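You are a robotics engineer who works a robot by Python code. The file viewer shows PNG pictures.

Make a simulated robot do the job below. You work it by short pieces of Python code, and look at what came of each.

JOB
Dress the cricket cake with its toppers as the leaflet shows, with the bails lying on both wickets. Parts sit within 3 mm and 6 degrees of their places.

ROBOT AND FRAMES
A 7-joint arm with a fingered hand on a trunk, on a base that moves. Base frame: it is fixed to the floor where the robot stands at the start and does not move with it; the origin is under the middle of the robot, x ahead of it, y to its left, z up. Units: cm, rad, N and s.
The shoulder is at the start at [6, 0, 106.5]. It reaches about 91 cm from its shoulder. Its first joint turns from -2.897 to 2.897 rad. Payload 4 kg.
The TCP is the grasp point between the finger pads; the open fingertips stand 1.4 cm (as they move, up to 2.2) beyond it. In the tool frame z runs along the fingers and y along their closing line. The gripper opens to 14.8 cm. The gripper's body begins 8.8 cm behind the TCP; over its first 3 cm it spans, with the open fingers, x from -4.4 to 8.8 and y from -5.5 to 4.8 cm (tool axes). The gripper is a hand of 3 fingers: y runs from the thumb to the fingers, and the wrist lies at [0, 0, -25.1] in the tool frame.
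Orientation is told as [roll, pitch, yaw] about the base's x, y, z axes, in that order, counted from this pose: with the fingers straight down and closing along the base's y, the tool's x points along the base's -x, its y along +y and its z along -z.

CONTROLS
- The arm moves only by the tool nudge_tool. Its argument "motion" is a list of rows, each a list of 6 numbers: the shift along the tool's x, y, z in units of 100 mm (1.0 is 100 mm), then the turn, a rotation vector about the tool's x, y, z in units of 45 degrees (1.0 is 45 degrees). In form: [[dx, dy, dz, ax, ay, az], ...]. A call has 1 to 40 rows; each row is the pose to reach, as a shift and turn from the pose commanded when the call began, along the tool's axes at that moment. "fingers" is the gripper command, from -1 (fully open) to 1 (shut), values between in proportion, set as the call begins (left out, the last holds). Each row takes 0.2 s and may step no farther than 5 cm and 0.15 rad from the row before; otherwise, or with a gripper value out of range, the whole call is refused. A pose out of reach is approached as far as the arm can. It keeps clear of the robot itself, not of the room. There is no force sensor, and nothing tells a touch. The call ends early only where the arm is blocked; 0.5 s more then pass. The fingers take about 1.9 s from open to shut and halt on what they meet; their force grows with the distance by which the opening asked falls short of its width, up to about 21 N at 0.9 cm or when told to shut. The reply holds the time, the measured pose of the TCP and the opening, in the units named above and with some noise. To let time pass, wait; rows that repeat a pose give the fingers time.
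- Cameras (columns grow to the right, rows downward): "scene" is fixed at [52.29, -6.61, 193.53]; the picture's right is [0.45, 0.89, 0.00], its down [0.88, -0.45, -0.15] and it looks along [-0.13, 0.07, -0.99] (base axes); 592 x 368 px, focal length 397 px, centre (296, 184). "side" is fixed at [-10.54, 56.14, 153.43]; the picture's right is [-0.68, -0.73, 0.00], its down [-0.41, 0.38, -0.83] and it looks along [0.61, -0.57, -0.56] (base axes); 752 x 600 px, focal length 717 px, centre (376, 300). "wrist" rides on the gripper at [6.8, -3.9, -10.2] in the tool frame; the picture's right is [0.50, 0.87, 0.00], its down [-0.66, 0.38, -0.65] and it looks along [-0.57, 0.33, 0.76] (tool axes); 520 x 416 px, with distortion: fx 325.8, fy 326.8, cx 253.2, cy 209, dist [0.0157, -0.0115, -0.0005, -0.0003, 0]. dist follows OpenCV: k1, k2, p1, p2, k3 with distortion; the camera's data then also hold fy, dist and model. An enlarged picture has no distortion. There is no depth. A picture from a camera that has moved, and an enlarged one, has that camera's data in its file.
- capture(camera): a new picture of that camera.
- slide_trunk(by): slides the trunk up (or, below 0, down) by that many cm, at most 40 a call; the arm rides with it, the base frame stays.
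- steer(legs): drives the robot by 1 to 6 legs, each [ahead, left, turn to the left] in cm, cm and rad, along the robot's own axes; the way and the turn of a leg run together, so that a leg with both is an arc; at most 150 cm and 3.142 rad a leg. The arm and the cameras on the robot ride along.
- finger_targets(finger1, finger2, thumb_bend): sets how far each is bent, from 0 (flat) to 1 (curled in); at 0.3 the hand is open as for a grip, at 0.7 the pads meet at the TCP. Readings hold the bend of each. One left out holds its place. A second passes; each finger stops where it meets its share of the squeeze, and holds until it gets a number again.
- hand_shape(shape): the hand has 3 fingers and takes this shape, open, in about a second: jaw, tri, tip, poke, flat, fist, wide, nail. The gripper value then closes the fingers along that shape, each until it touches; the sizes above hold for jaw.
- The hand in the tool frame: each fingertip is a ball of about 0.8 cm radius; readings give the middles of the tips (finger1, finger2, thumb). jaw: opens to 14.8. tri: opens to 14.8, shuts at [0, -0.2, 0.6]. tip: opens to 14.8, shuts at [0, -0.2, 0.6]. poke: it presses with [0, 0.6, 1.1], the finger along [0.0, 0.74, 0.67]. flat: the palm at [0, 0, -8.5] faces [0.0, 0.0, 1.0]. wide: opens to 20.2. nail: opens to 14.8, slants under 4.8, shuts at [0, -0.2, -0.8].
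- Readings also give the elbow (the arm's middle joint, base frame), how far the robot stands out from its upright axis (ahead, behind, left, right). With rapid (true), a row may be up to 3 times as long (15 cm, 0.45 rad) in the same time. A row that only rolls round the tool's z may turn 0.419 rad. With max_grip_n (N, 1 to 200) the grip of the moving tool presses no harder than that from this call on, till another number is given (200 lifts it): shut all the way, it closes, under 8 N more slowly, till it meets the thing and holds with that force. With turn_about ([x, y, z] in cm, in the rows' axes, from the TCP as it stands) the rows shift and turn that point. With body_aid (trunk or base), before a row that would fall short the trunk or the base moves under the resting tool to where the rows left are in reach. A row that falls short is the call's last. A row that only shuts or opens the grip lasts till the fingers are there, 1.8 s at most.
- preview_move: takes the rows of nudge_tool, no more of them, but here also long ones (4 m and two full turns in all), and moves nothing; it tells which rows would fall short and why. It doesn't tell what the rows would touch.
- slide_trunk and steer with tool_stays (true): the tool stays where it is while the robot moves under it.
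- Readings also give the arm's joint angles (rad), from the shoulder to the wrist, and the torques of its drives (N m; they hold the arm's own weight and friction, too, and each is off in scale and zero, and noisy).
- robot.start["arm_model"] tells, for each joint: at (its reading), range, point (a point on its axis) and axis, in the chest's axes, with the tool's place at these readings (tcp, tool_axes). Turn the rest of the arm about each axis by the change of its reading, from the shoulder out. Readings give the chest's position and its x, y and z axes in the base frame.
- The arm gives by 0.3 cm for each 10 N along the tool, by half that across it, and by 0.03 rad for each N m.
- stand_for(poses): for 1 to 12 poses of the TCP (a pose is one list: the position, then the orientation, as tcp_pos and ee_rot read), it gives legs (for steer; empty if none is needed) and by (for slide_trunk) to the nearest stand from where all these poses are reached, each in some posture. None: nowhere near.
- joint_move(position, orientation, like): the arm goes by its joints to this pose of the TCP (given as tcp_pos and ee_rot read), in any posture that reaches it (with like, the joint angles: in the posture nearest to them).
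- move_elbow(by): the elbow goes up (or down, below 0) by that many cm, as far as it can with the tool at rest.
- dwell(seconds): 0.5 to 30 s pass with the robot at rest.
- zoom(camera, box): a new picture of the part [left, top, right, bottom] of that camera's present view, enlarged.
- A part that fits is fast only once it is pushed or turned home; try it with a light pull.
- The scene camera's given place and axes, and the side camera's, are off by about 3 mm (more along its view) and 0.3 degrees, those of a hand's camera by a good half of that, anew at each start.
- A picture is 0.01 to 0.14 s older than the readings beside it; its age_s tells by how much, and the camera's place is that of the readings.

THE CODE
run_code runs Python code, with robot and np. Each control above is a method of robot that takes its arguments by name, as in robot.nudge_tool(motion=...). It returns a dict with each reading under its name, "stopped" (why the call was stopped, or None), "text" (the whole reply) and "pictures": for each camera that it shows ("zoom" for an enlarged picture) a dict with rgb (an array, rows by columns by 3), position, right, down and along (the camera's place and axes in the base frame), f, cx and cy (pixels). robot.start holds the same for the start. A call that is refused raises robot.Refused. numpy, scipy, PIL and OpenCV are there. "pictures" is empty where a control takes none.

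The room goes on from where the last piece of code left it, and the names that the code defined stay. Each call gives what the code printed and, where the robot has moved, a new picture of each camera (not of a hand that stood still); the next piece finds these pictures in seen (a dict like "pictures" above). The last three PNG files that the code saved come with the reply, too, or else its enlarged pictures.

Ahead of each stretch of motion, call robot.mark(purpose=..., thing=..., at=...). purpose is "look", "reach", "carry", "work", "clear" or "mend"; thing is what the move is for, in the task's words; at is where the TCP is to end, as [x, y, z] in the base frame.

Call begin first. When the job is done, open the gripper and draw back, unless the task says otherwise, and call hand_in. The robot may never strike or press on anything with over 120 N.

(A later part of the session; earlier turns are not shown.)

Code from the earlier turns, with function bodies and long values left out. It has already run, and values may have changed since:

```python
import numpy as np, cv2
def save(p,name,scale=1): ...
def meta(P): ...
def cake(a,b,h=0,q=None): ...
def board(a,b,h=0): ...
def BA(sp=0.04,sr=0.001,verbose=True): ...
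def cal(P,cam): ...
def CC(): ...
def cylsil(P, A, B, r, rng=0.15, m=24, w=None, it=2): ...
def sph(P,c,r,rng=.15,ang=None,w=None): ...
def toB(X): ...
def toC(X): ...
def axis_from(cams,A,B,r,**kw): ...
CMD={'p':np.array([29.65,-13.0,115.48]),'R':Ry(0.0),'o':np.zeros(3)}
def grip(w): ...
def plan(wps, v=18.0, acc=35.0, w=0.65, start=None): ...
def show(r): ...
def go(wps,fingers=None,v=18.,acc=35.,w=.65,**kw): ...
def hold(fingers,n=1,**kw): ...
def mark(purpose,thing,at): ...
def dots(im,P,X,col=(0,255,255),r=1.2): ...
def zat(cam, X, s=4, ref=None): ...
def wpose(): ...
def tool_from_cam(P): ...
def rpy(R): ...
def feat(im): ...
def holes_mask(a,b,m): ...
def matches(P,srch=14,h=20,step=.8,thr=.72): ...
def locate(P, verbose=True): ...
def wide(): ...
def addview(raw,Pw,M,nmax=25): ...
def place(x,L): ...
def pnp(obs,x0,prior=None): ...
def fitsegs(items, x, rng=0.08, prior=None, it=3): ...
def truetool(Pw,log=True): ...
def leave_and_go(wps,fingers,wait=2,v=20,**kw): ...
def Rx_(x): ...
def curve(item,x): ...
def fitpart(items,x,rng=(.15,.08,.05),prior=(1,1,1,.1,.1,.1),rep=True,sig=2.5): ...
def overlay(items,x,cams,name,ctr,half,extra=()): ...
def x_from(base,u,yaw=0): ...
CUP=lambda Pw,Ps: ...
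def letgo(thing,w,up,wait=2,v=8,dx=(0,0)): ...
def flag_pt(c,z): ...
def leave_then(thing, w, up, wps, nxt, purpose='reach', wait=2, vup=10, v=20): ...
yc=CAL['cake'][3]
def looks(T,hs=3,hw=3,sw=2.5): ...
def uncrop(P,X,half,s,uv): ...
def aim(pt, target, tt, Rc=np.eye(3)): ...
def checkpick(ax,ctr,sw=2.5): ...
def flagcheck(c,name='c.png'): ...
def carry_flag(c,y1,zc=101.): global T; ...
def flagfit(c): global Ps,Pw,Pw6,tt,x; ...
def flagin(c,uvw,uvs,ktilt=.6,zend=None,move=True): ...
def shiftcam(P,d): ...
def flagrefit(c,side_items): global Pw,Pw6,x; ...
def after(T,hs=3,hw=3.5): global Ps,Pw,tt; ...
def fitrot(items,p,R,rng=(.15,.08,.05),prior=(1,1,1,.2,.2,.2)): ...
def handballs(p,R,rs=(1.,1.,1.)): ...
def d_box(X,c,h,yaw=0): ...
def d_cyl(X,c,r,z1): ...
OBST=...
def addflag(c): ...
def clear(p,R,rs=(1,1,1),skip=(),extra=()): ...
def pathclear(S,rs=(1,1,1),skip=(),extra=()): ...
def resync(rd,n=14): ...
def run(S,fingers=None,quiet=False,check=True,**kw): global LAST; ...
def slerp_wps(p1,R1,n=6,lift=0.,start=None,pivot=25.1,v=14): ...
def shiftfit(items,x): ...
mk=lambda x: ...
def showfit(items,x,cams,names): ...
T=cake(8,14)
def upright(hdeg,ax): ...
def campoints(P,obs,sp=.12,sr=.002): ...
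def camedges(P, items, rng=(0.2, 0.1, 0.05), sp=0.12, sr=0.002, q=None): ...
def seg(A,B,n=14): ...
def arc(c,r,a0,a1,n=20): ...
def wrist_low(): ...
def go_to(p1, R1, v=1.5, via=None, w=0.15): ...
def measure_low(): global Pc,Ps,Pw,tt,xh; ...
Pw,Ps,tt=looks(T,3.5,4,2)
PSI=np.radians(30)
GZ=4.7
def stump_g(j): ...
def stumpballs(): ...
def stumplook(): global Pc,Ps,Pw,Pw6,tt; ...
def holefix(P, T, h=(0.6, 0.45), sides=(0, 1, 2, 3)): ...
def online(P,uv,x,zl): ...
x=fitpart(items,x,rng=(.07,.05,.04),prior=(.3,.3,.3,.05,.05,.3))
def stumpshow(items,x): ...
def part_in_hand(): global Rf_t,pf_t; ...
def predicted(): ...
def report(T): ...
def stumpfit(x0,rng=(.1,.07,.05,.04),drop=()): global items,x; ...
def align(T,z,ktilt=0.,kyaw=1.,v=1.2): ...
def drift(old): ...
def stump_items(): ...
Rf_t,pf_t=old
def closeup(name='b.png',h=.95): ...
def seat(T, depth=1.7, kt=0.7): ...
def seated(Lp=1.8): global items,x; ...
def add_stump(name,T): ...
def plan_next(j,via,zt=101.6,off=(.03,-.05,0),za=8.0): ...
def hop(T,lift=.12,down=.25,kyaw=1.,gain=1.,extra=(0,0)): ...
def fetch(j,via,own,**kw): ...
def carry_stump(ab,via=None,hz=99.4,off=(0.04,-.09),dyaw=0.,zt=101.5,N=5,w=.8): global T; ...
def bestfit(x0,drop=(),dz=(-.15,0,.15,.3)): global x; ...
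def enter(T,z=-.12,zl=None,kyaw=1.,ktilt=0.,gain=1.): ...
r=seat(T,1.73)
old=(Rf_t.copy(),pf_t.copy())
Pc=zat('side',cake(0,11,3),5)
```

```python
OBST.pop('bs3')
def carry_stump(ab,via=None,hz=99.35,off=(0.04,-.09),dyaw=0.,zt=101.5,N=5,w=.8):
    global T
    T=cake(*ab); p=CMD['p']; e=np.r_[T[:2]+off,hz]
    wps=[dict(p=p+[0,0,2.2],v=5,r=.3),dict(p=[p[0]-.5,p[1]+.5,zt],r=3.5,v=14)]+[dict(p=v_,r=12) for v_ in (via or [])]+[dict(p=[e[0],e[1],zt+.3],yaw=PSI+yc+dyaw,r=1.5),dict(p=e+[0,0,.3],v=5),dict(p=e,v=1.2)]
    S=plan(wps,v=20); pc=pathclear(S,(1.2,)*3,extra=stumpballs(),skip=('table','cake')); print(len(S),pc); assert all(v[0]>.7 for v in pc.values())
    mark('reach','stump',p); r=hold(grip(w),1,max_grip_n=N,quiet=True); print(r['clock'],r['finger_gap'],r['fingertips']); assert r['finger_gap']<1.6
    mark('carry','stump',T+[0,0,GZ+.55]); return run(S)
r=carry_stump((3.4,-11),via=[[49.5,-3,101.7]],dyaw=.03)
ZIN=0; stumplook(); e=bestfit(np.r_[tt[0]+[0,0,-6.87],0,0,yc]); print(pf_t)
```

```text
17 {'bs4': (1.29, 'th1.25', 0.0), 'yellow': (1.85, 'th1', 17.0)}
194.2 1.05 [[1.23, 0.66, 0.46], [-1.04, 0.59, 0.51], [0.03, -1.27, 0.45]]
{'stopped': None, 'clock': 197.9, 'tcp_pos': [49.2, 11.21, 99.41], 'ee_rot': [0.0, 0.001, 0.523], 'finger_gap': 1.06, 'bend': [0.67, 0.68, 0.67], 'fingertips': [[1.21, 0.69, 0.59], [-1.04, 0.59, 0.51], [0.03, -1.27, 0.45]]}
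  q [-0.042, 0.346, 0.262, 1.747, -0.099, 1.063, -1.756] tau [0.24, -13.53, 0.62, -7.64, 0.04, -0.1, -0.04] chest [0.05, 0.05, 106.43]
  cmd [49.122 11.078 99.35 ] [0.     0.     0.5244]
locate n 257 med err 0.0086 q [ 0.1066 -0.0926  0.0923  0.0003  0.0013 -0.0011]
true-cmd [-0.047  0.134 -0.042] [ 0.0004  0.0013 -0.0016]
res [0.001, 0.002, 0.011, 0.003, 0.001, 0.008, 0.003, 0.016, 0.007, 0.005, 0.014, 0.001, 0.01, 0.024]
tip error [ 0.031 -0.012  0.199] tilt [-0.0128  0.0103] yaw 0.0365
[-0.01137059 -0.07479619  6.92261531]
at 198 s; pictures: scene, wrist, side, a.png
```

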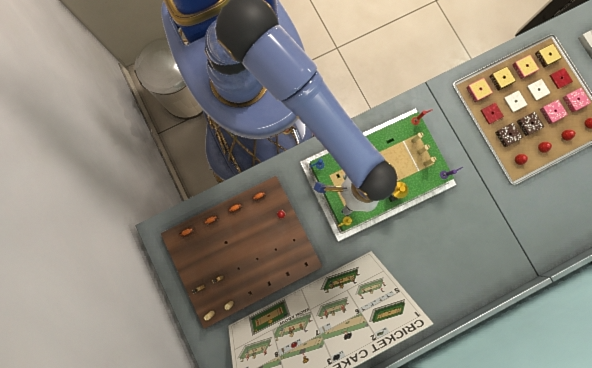

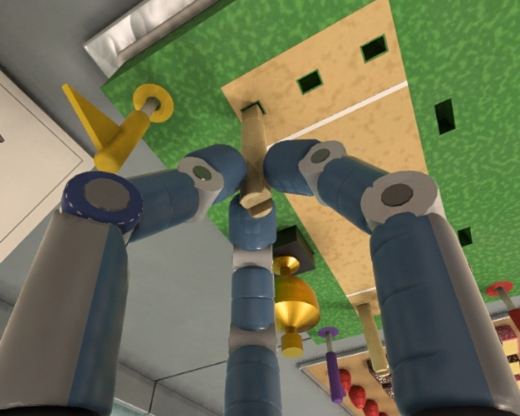

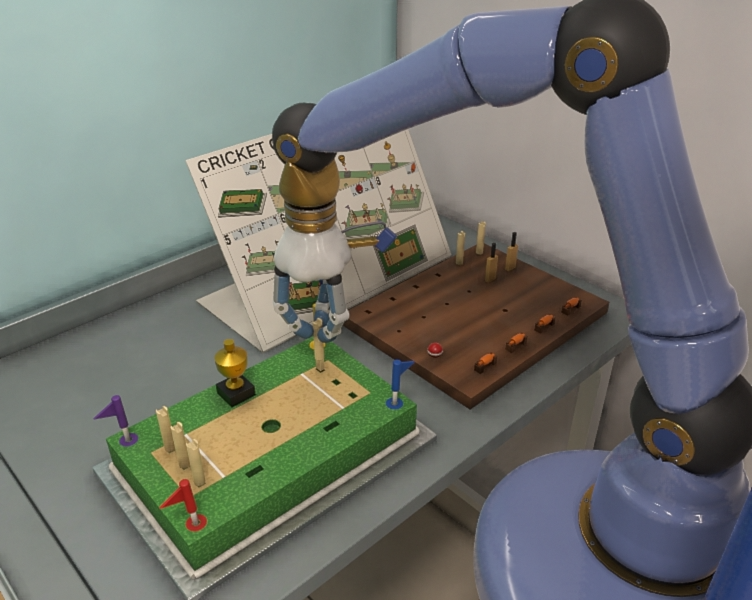

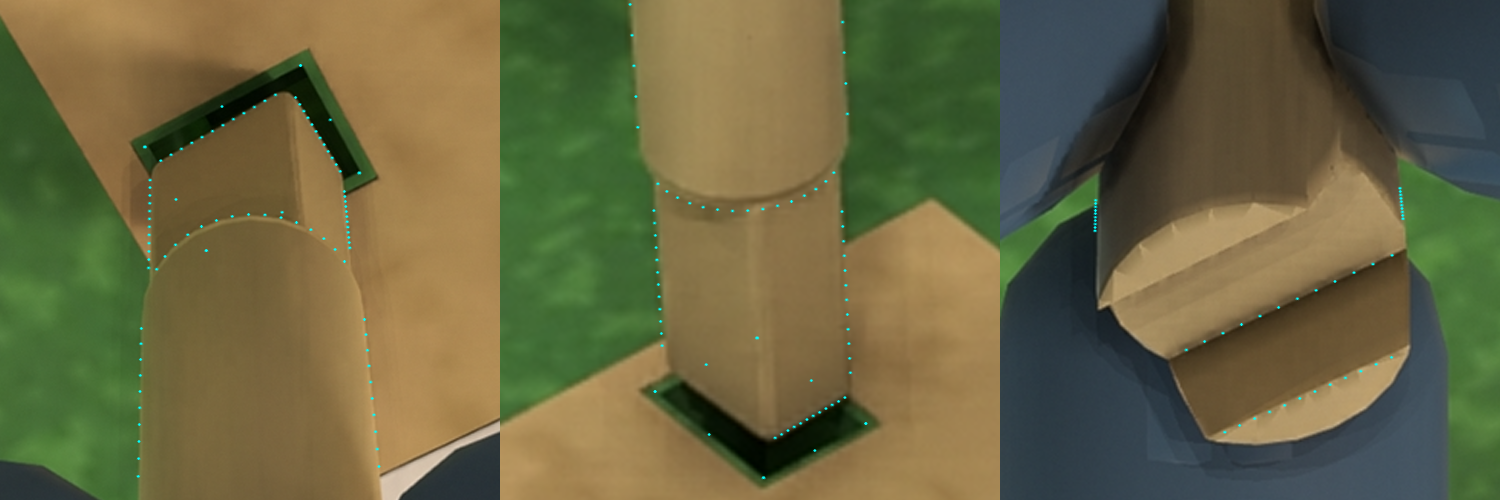

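```python
old=(Rf_t.copy(),pf_t.copy())
r=enter(T,-.14,kyaw=1)
ZIN=.4; stumplook(); e=stumpfit(predicted(),drop=(0,1,6)); drift(old); closeup()
```

```text
locate n 251 med err 0.0097 q [ 0.0999 -0.0489 -0.0615  0.0006  0.0017 -0.0002]
true-cmd [-0.026  0.112 -0.001] [0.0002 0.0014 0.0032]
res [0.003, 0.001, 0.004, 0.003, 0.004, 0.018, 0.005, 0.024, 0.013, 0.015, 0.031]
tip error [ 0.02  -0.04  -0.053] tilt [-0.0078  0.012 ] yaw -0.0764
in-hand drift: tip [ 0.01  -0.014 -0.046] rot [-0.0017  0.0031  0.0813] axis [ 0.002  0.015 -1.   ] gap 1.05 [[1.09, 0.67, 0.62], [-1.19, 0.6, 0.57], [0.03, -1.27, 0.45]] 199.2
at 199 s; pictures: scene, wrist, side, a.png, b.png
```

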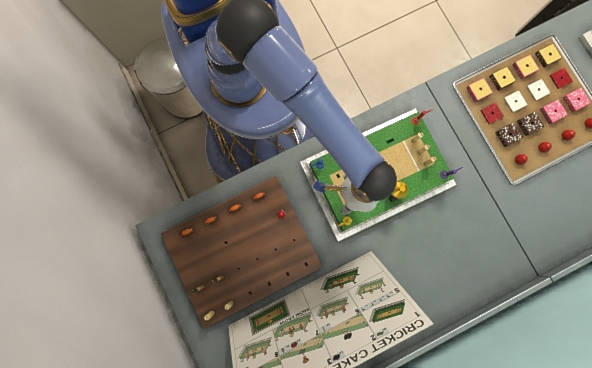

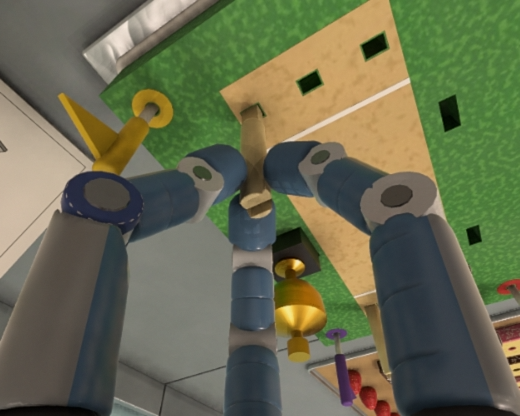

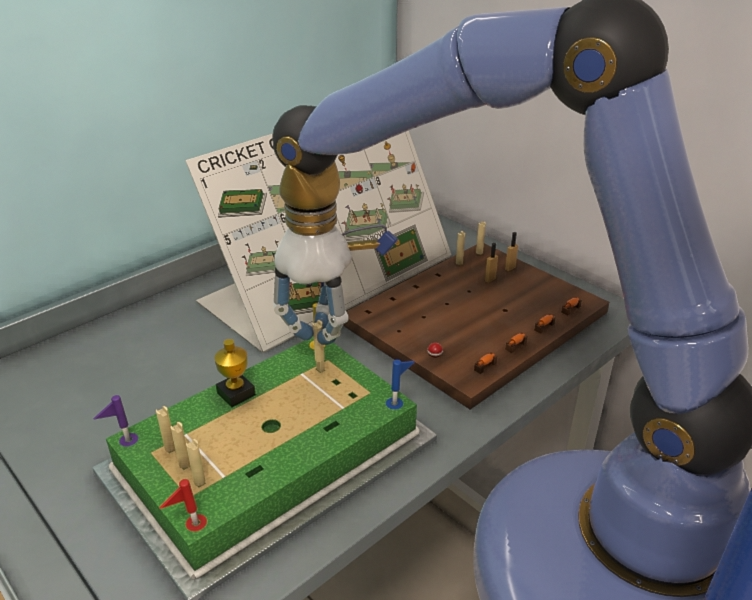

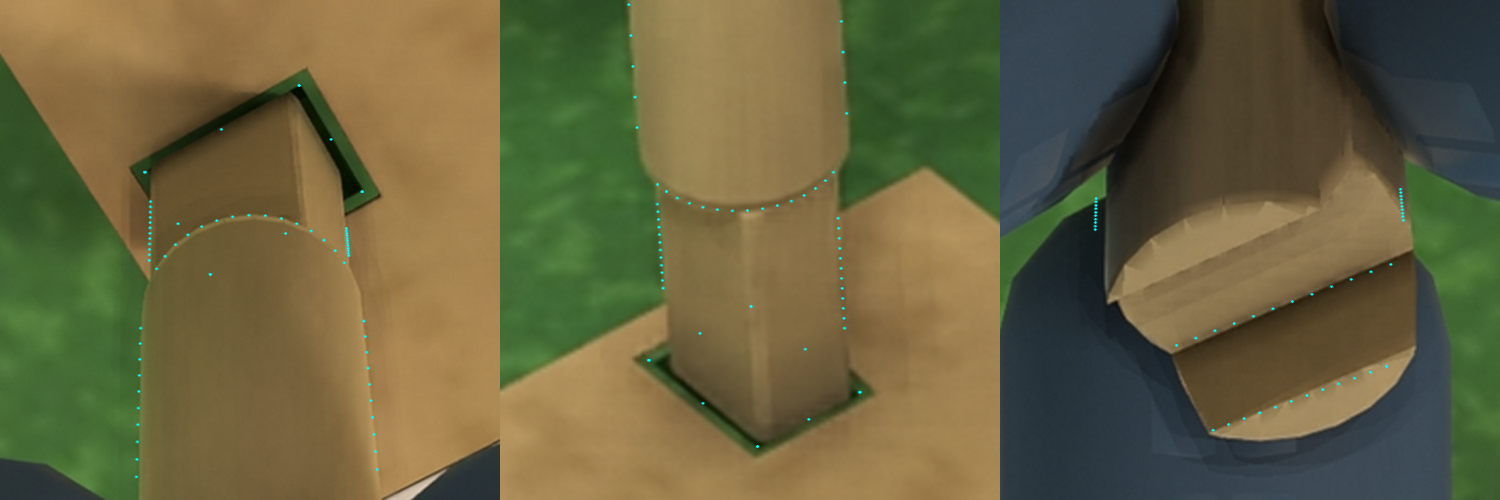

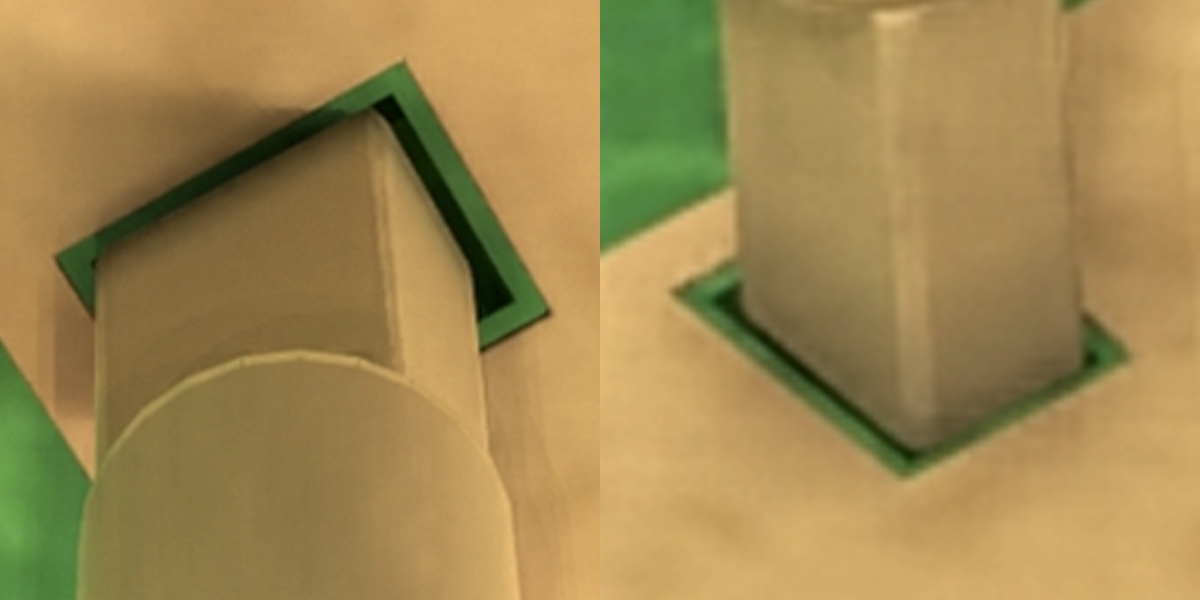

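```python
x0=x.copy(); x0[5]=yc
e=stumpfit(x0,rng=(.1,.1,.07,.07,.05,.05,.04),drop=(0,1,6)); drift(old)
```

```text
res [0.003, 0.001, 0.004, 0.003, 0.004, 0.018, 0.005, 0.024, 0.013, 0.015, 0.03]
tip error [ 0.019 -0.04  -0.052] tilt [-0.0078  0.0118] yaw -0.0772
in-hand drift: tip [ 0.01  -0.014 -0.047] rot [-0.0018  0.0031  0.0821] axis [ 0.002  0.015 -1.   ] gap 1.05 [[1.09, 0.67, 0.62], [-1.19, 0.6, 0.57], [0.03, -1.27, 0.45]] 199.2
at 199 s; pictures: a.png
```

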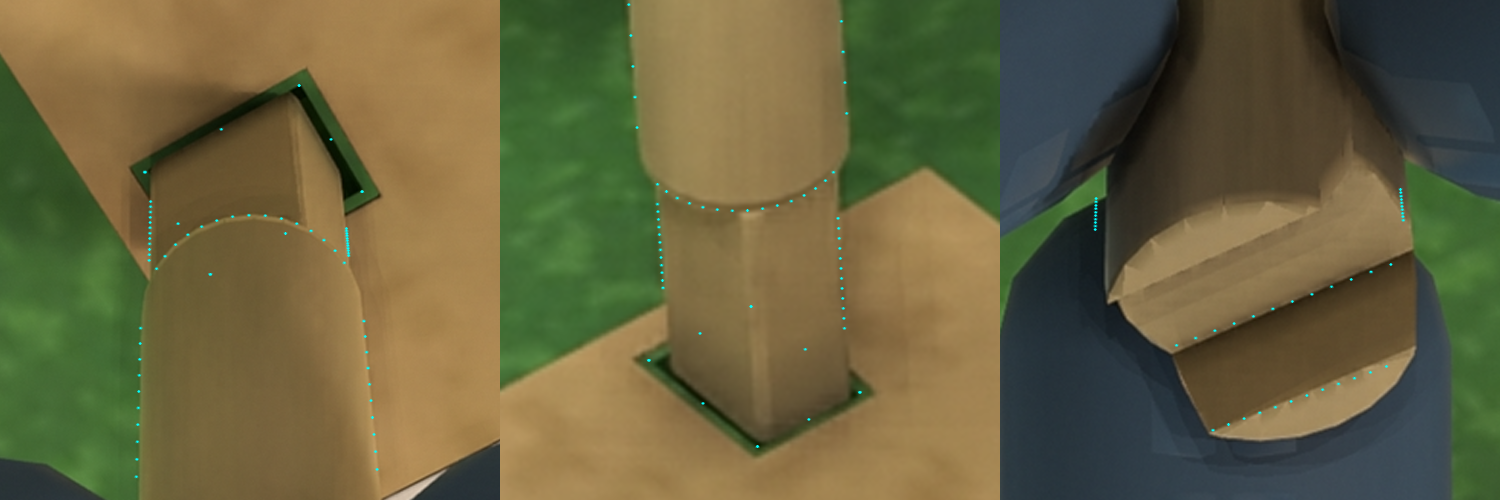

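```python
Rf_t,pf_t=old
r=hop(T,.06,.16,kyaw=0,gain=1.,extra=(-.01,0))
stumplook(); e=stumpfit(predicted(),drop=(0,1,6)); drift(old); closeup()
```

```text
locate n 248 med err 0.0095 q [ 0.0212 -0.0426 -0.0976 -0.0019  0.0015  0.0003]
true-cmd [-0.021  0.117  0.012] [0.0003 0.0012 0.0035]
res [0.006, 0.0, 0.001, 0.003, 0.008, 0.009, 0.009, 0.007, 0.006, 0.01, 0.019]
tip error [-0.041 -0.016 -0.236] tilt [-0.0048  0.0204] yaw -0.0317
in-hand drift: tip [ 0.053 -0.015 -0.009] rot [0.0047 0.0106 0.037 ] axis [-0.004  0.021 -1.   ] gap 1.04 [[1.12, 0.68, 0.46], [-1.19, 0.6, 0.57], [0.03, -1.27, 0.45]] 200.3
at 200 s; pictures: scene, wrist, side, a.png, b.png
```

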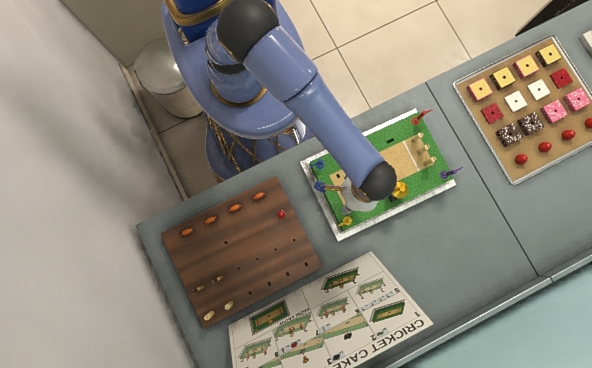

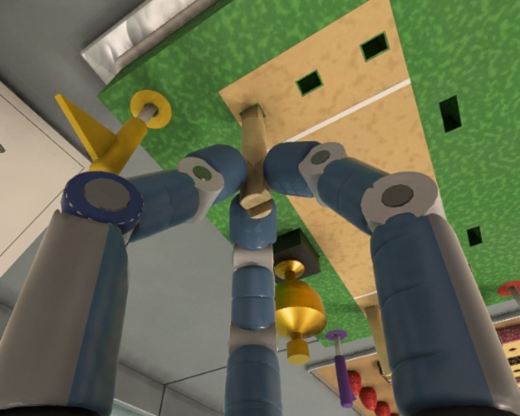

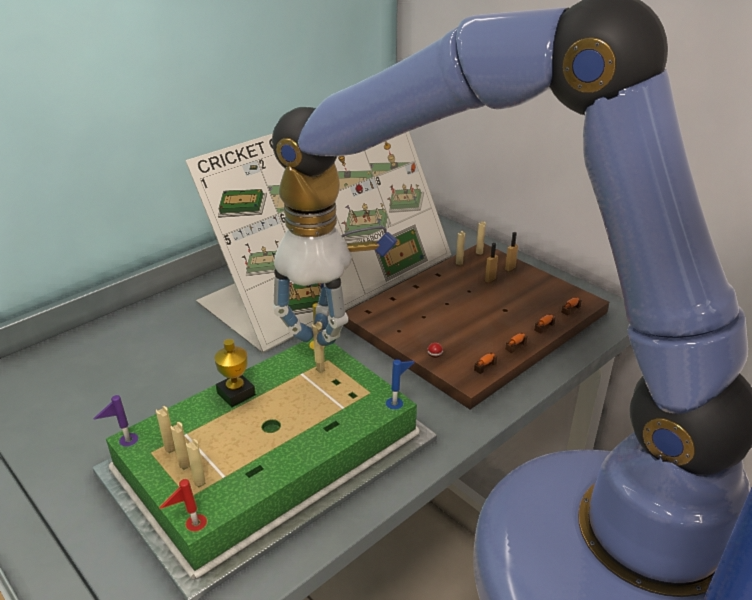

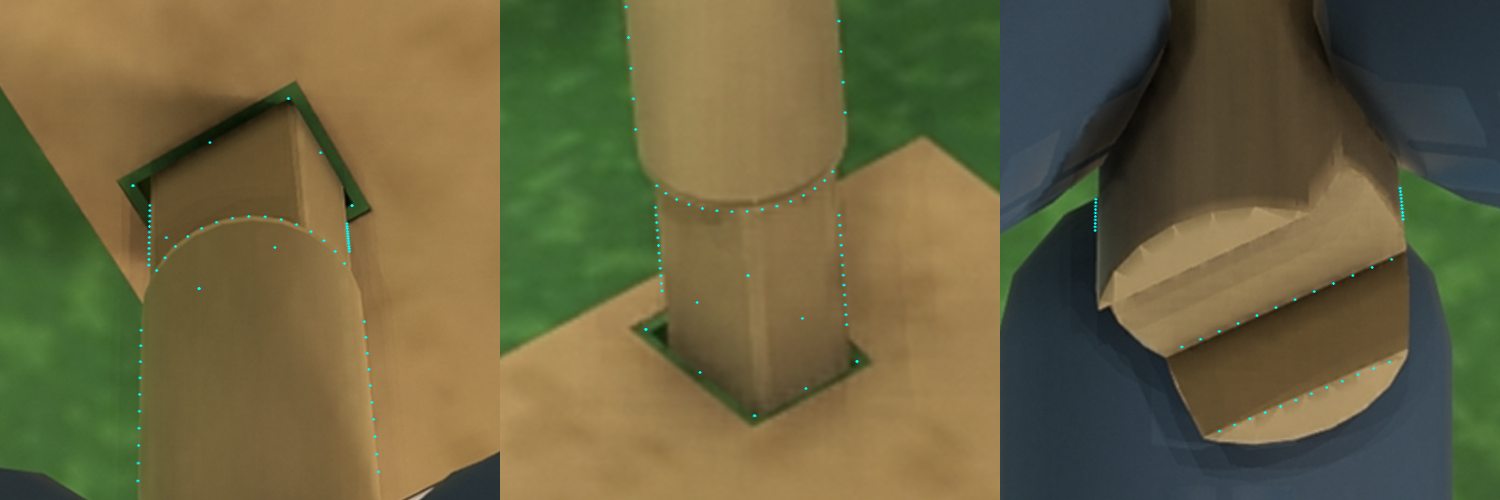

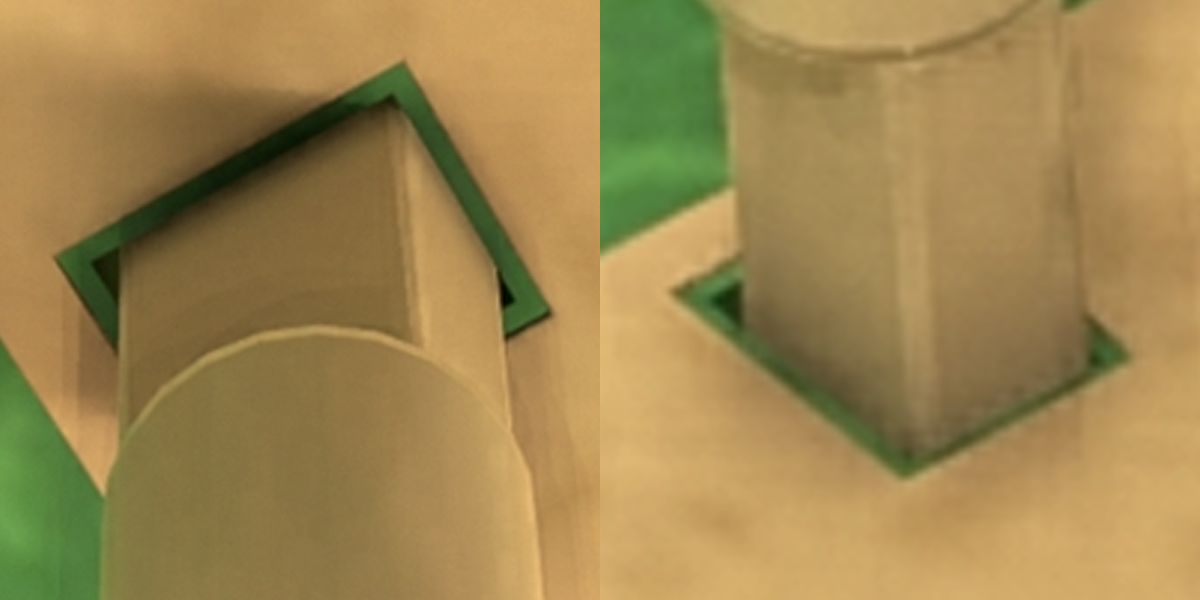

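```python
r=seat(T,1.73); print(r['joint torques'])
old=(Rf_t.copy(),pf_t.copy()); stumplook(); seated(); drift(old)
```

```text
[0.34, -13.46, 0.67, -7.47, 0.0, 0.02, -0.03]
locate n 210 med err 0.0105 q [ 0.011  -0.0822 -0.1754  0.      0.0008  0.0014]
true-cmd [ 0.001  0.114 -0.022] [0.0005 0.0016 0.0035]
res [0.001, 0.005, 0.0, 0.005, 0.005, 0.016, 0.004]
tip error [-0.029 -0.005 -1.8  ] tilt [0.0041 0.0071] yaw 0.0004
in-hand drift: tip [0.007 0.108 0.036] rot [-0.0158  0.0018 -0.032 ] axis [-0.006  0.006 -1.   ] gap 1.04 [[1.25, 0.61, 0.56], [-1.02, 0.63, 0.59], [0.03, -1.27, 0.45]] 201.6
at 202 s; pictures: scene, wrist, side, a.png
```

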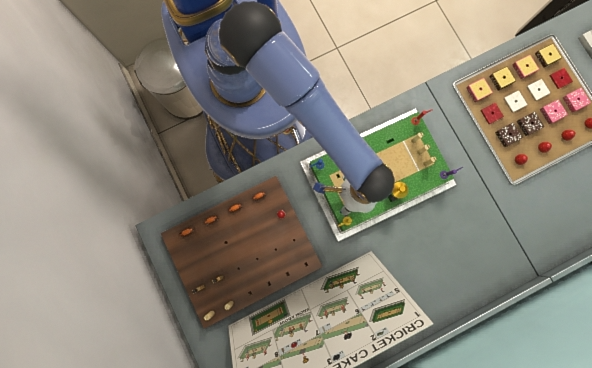

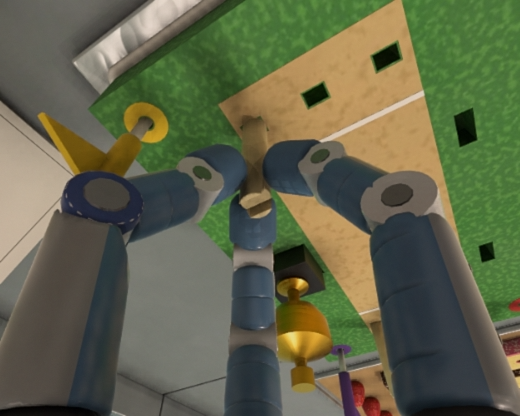

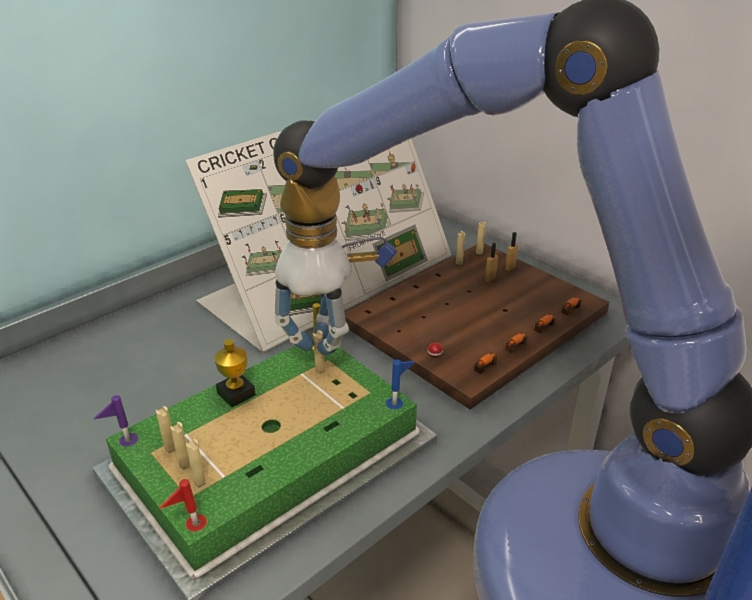

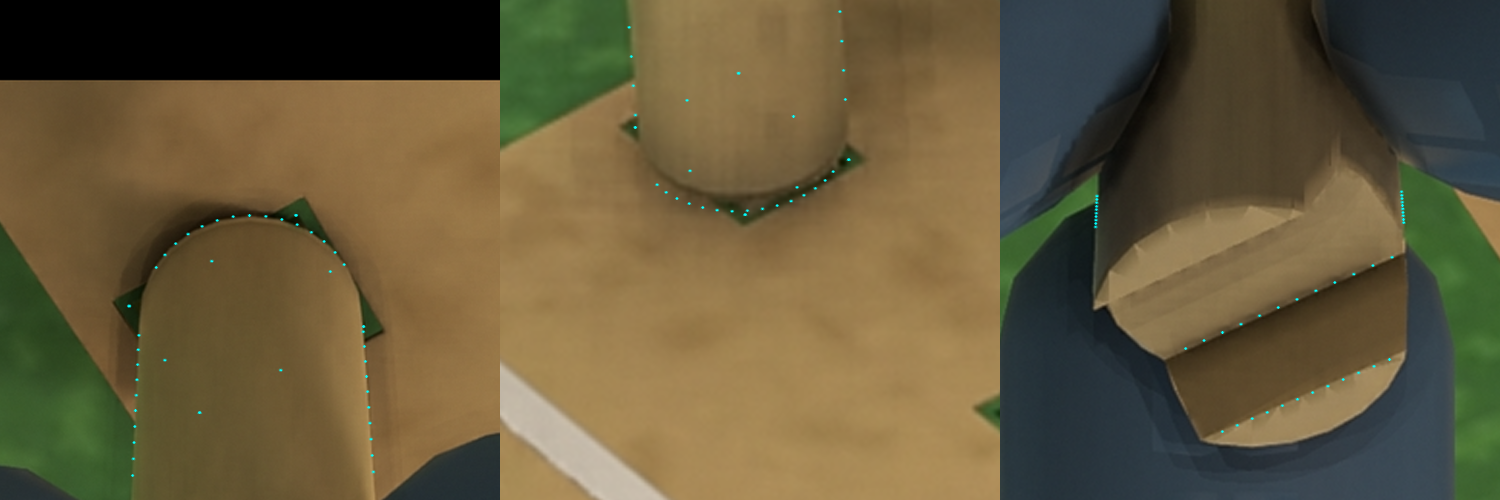

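```python
add_stump('s3',T)
fetch(4,[[51,-3,102.2]],'s3')
```

```text
18 {'yellow': (0.89, 'th1.25', 0.0), 's3': (0.5, 'f20', 0.0), 'bs4': (0.55, 'f10', 16.5), 'bs5': (1.04, 'th1', 18.0), 'bat0': (0.63, 'f11.5', 18.0)}
Traceback (most recent call last):
  File "code125", line 2, in <module>
    fetch(4,[[51,-3,102.2]],'s3')
    ~~~~~^^^^^^^^^^^^^^^^^^^^^^^^
  File "code111", line 4, in fetch
    assert all(v[0]>(.3 if k in(own,'bs%d'%j) else .8) for k,v in pc.items())
           ~~~^^^^^^^^^^^^^^^^^^^^^^^^^^^^^^^^^^^^^^^^^^^^^^^^^^^^^^^^^^^^^^^
AssertionError
at 202 s; pictures: none, as the robot has not moved
```

```python
def add_bat(nm,B,yaw=0.):
    OBST[nm]=(lambda c,B=B.copy(): float(min(d_box(c,B+[0,0,2.3],np.array([.42,1.02,2.3]),yaw),d_cyl(c,B,.4,B[2]+7.0))))
add_bat('bat0',board(4,-8.1,0)); add_bat('bat1',board(4,-13.5,0))
fetch(4,[[51,-3,102.2]],'s3')
```

```text
18 {'yellow': (0.89, 'th1.25', 0.0), 's3': (0.5, 'f20', 0.0), 'bs4': (0.55, 'f10', 16.5), 'bs5': (1.04, 'th1', 18.0), 'bat0': (1.14, 'f11.5', 18.0)}
[[1.79, 0.98, 0.6], [-1.72, 0.92, 0.59], [0.06, -2.1, 0.56]]
{'stopped': None, 'clock': 206.9, 'tcp_pos': [58.97, -27.86, 93.58], 'ee_rot': [0.003, 0.0, 0.52], 'finger_gap': 2.68, 'bend': [0.63, 0.63, 0.62], 'fingertips': [[1.79, 0.98, 0.6], [-1.72, 0.92, 0.59], [-0.02, -2.12, 0.63]]}
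  q [0.522, 0.867, 0.077, 1.031, -0.063, 1.246, -2.543] tau [0.04, -20.92, 0.28, -8.07, 0.0, -0.15, 0.01] chest [0.06, 0.04, 106.47]
  cmd [ 58.873 -27.903  93.583] [0.     0.     0.5236]
at 207 s; pictures: scene, wrist, side, a.png, b.png
```

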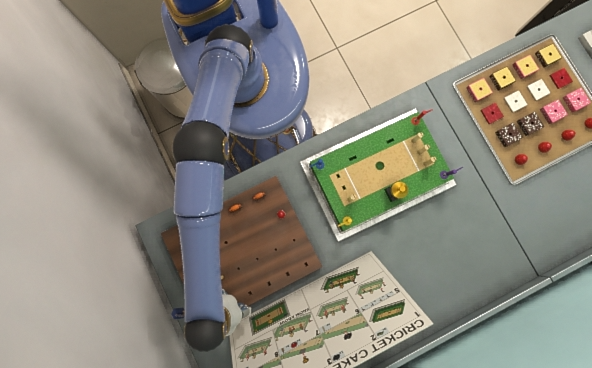

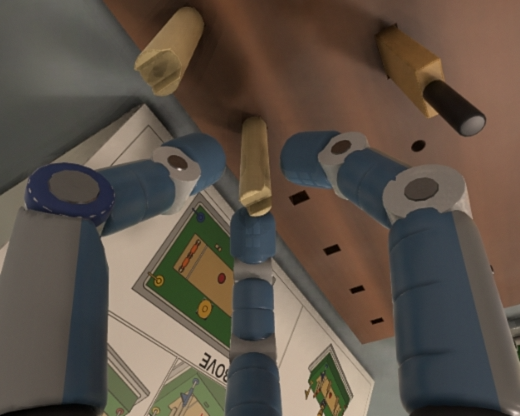

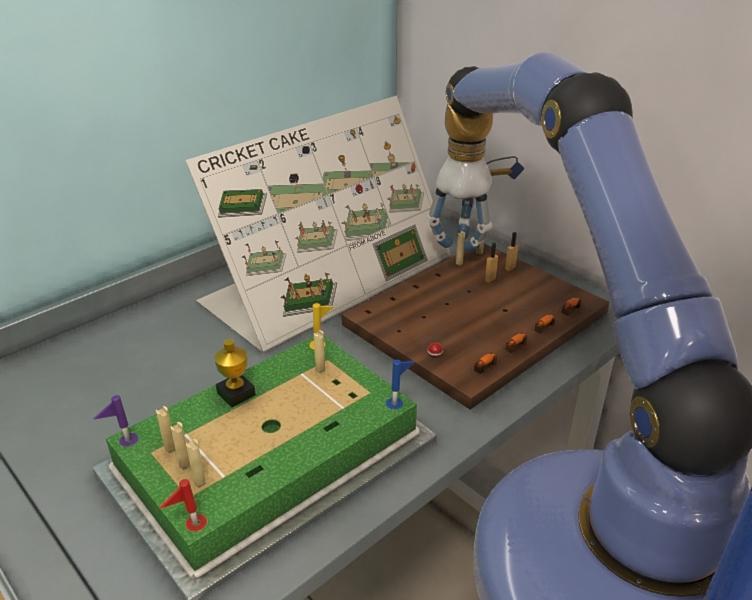

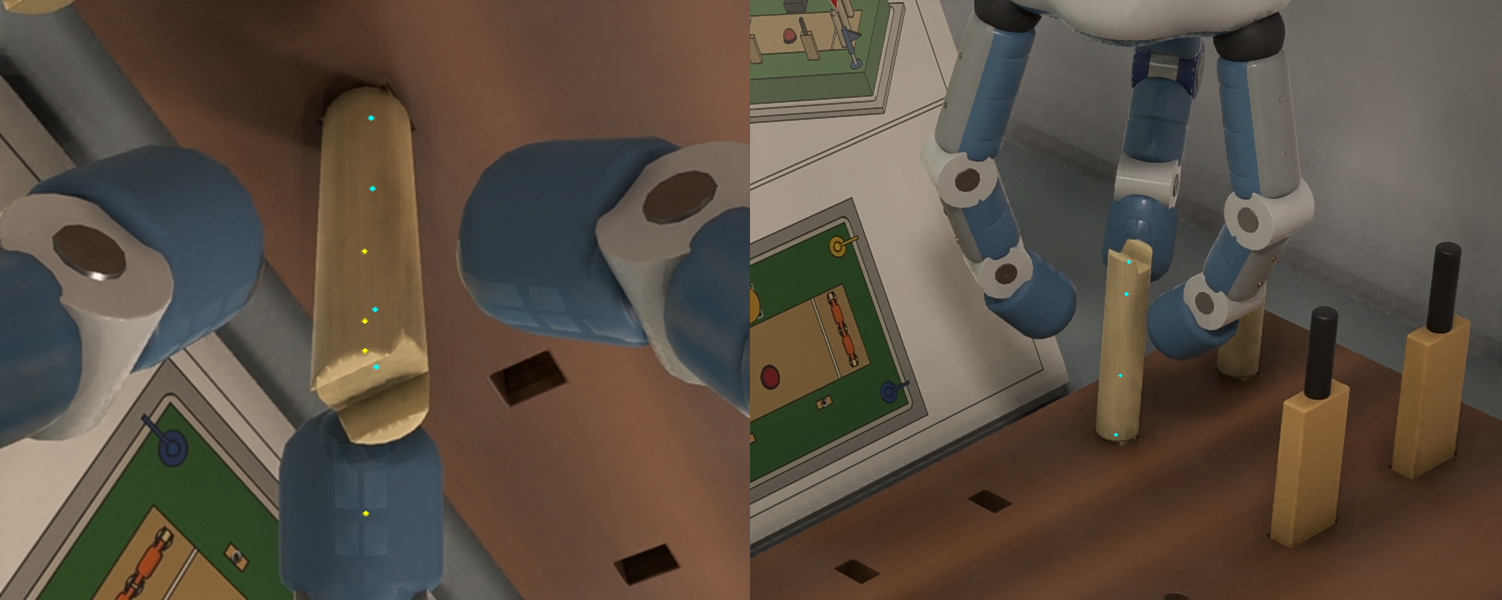

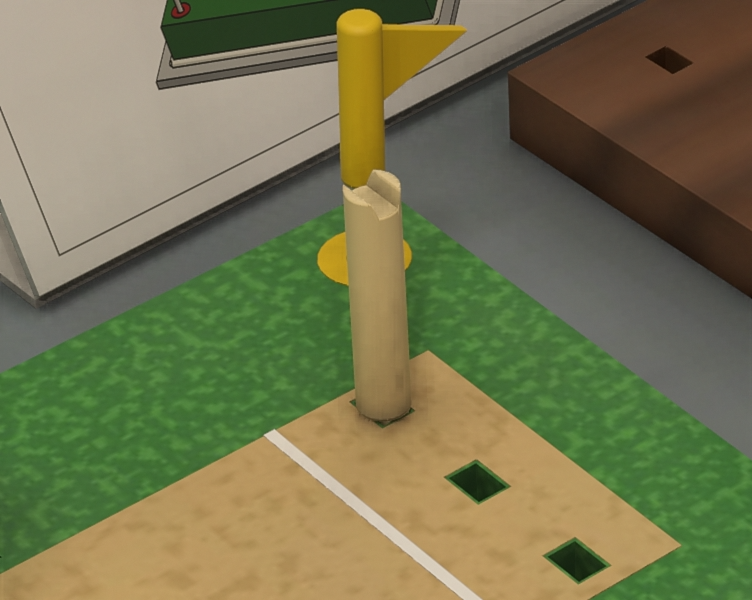

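```python
OBST.pop('bs4')
r=carry_stump((0,-11),via=[[46.5,-2,101.7]],dyaw=.02)
ZIN=0; stumplook(); e=bestfit(np.r_[tt[0]+[0,0,-6.87],0,0,yc]); print(pf_t)
```

```text
19 {'bs5': (1.29, 'th1.25', 0.0), 'bat0': (1.52, 'f11.75', 0.0), 's3': (1.52, 'f20.25', 19.0)}
207.9 1.1 [[1.05, 0.58, 0.44], [-0.93, 0.56, 0.51], [-0.05, -1.36, 0.63]]
{'stopped': None, 'clock': 212.0, 'tcp_pos': [45.83, 11.19, 99.42], 'ee_rot': [0.0, 0.002, 0.52], 'finger_gap': 1.11, 'bend': [0.68, 0.69, 0.66], 'fingertips': [[1.09, 0.58, 0.56], [-0.88, 0.47, 0.6], [0.05, -1.3, 0.44]]}
  q [0.0, 0.26, 0.319, 1.871, -0.094, 1.026, -1.731] tau [0.02, -11.87, 0.43, -7.38, 0.07, -0.09, -0.01] chest [0.05, 0.05, 106.47]
  cmd [45.723 11.177 99.35 ] [0.     0.     0.5144]
locate n 280 med err 0.0107 q [ 0.1363 -0.1205 -0.0301 -0.0013  0.0003  0.0003]
true-cmd [-0.04   0.101  0.044] [-0.0004  0.002   0.0052]
res [0.005, 0.003, 0.015, 0.003, 0.005, 0.006, 0.004, 0.028, 0.012, 0.011, 0.005, 0.001, 0.012, 0.02]
tip error [ 0.161 -0.356  0.366] tilt [-0.0199  0.0387] yaw 0.0598
[ 0.04097884 -0.4021713   6.84172055]
at 212 s; pictures: scene, wrist, side, a.png
```

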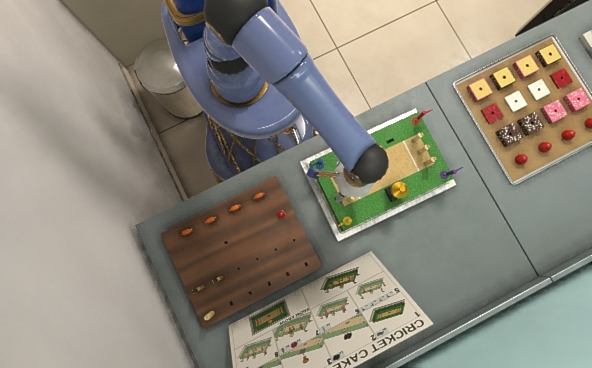

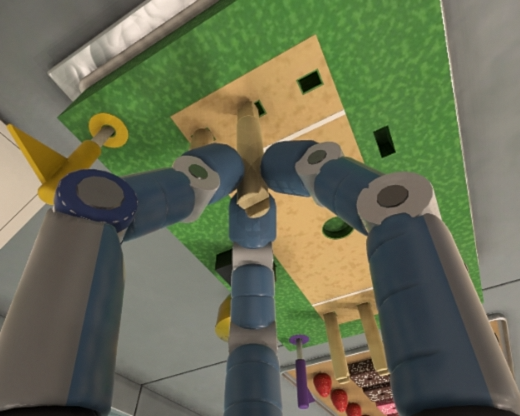

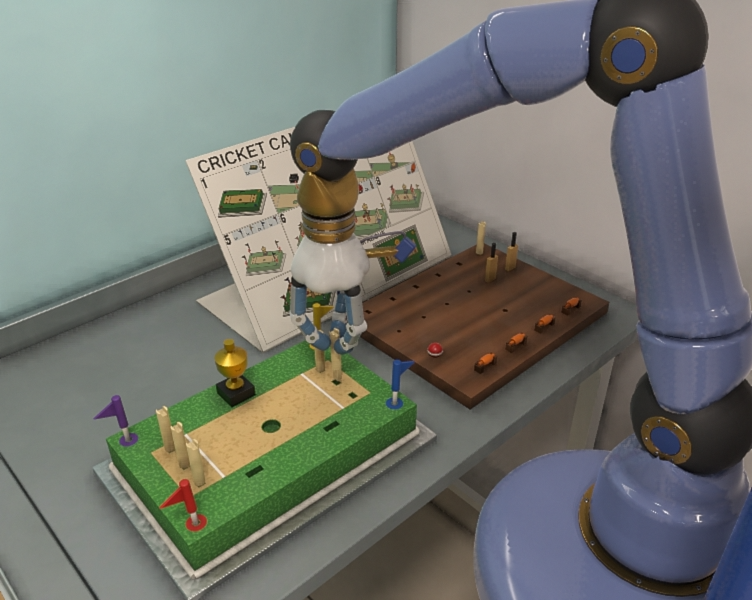

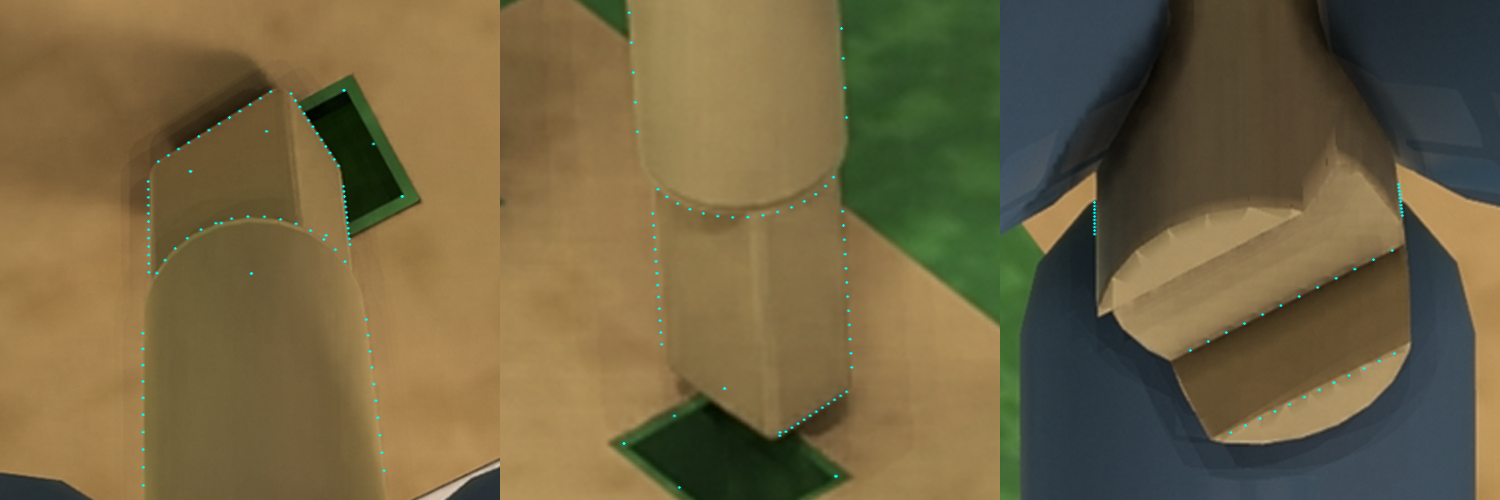

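```python
old=(Rf_t.copy(),pf_t.copy())
r=enter(T,-.10,kyaw=.8)
ZIN=.4; stumplook(); e=stumpfit(predicted(),drop=(0,1,6)); drift(old); closeup()
```

```text
locate n 299 med err 0.0092 q [ 0.1861 -0.107  -0.1265  0.0016 -0.0003 -0.0004]
true-cmd [-0.028  0.144 -0.03 ] [-0.0004  0.0023  0.004 ]
res [0.001, 0.001, 0.003, 0.007, 0.006, 0.017, 0.005, 0.002, 0.019, 0.019, 0.025]
tip error [ 0.002  0.037 -0.172] tilt [-0.0161  0.0416] yaw -0.0737
in-hand drift: tip [ 0.009 -0.002 -0.002] rot [ 0.001  -0.0015  0.0846] axis [-0.002  0.045 -0.999] gap 1.11 [[1.09, 0.58, 0.56], [-0.88, 0.47, 0.6], [0.05, -1.3, 0.44]] 213.1
at 213 s; pictures: scene, wrist, side, a.png, b.png
```

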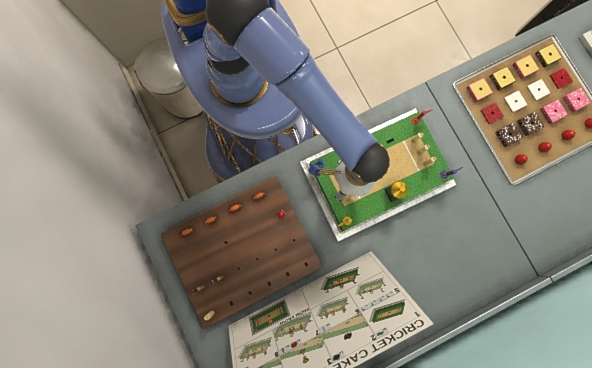

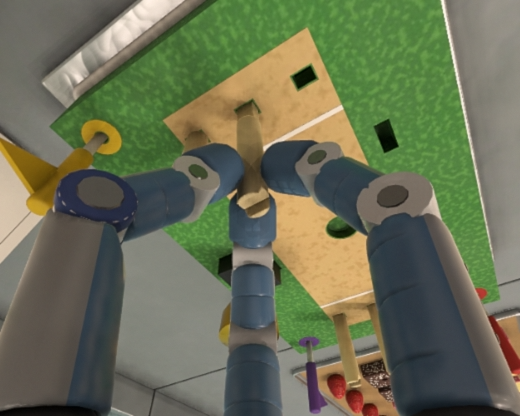

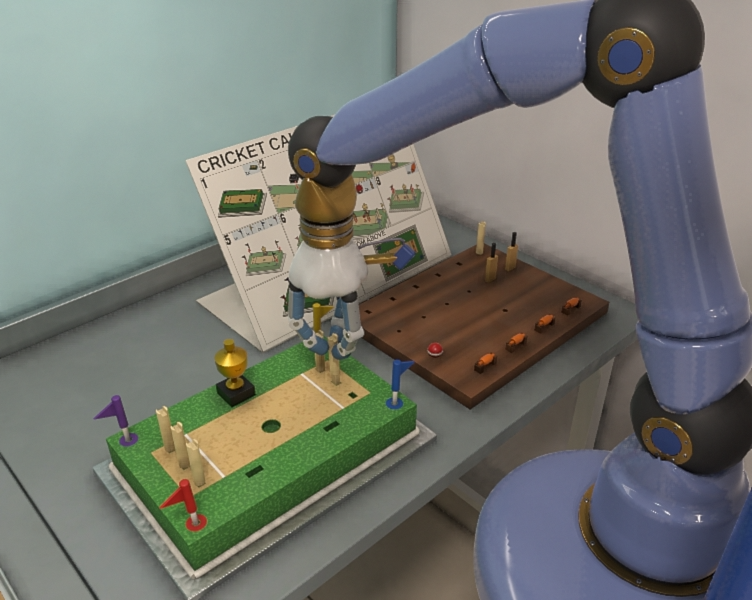

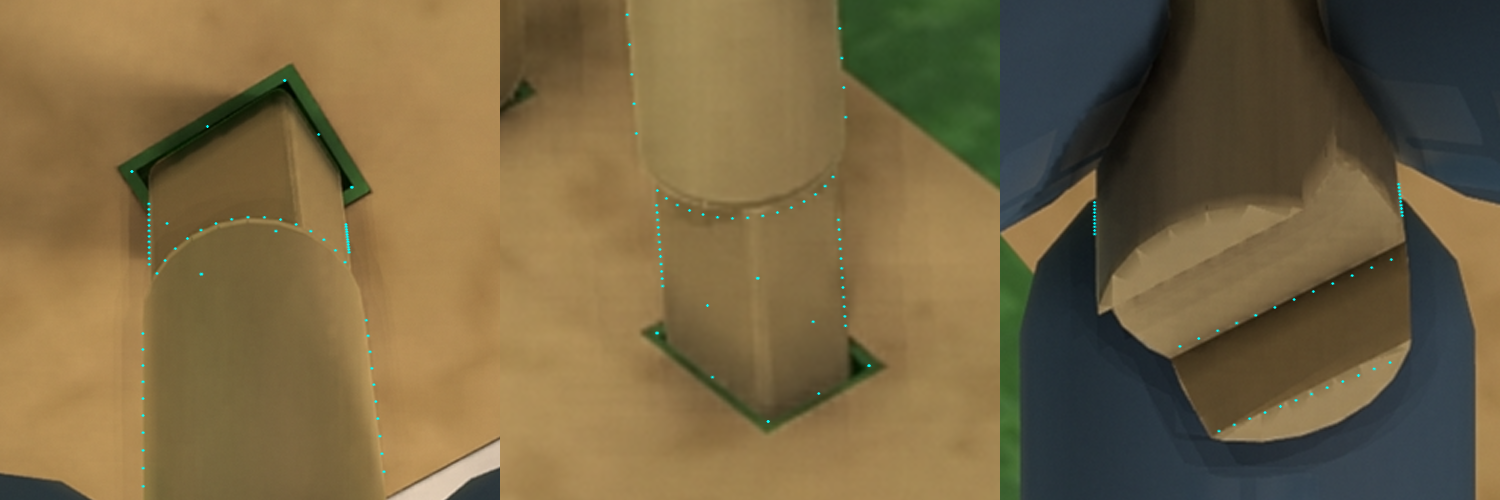

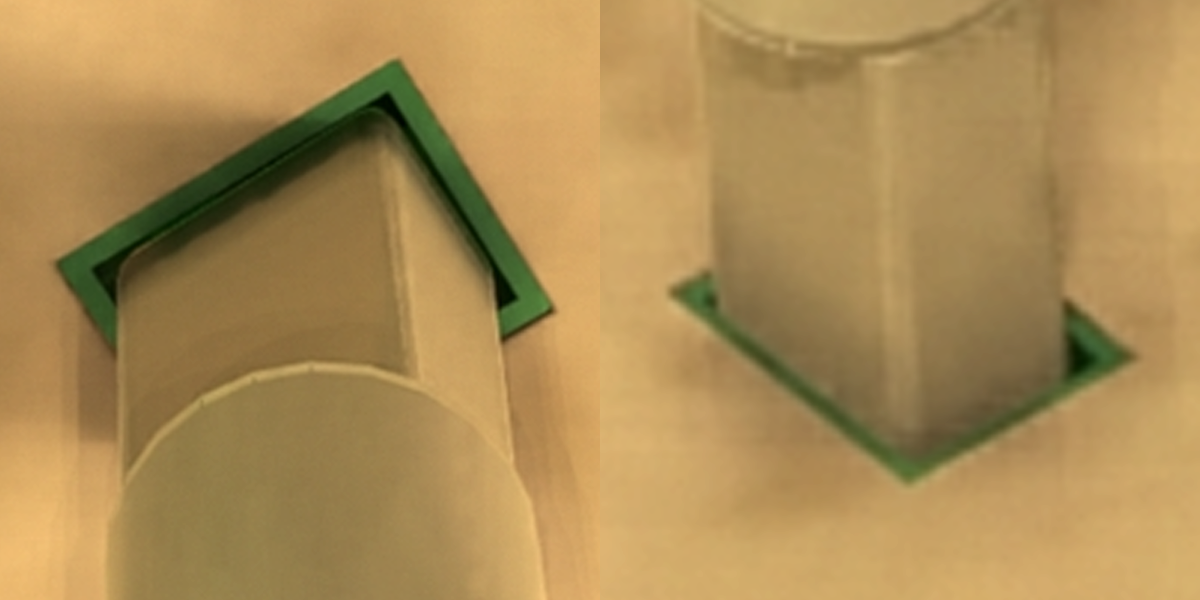

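```python
Rf_t=old[0]
r=seat(T,1.75); print(r['joint torques'])
old=(Rf_t.copy(),pf_t.copy()); stumplook(); seated(); drift(old)
```

```text
[-0.01, -12.29, 0.4, -7.22, -0.05, -0.04, -0.01]
locate n 301 med err 0.0091 q [ 0.1303 -0.0779  0.0635 -0.0001 -0.001   0.0012]
true-cmd [-0.096  0.189  0.004] [0.0001 0.003  0.0039]
res [0.003, 0.008, 0.003, 0.006, 0.005, 0.018, 0.004]
tip error [ 0.023  0.004 -1.753] tilt [-0.0188  0.0226] yaw 0.0129
in-hand drift: tip [-0.079  0.103  0.037] rot [-0.014  -0.009  -0.0026] axis [ 0.009  0.03  -1.   ] gap 1.11 [[1.09, 0.58, 0.56], [-0.88, 0.47, 0.6], [0.05, -1.3, 0.44]] 214.3
at 214 s; pictures: scene, wrist, side, a.png
```

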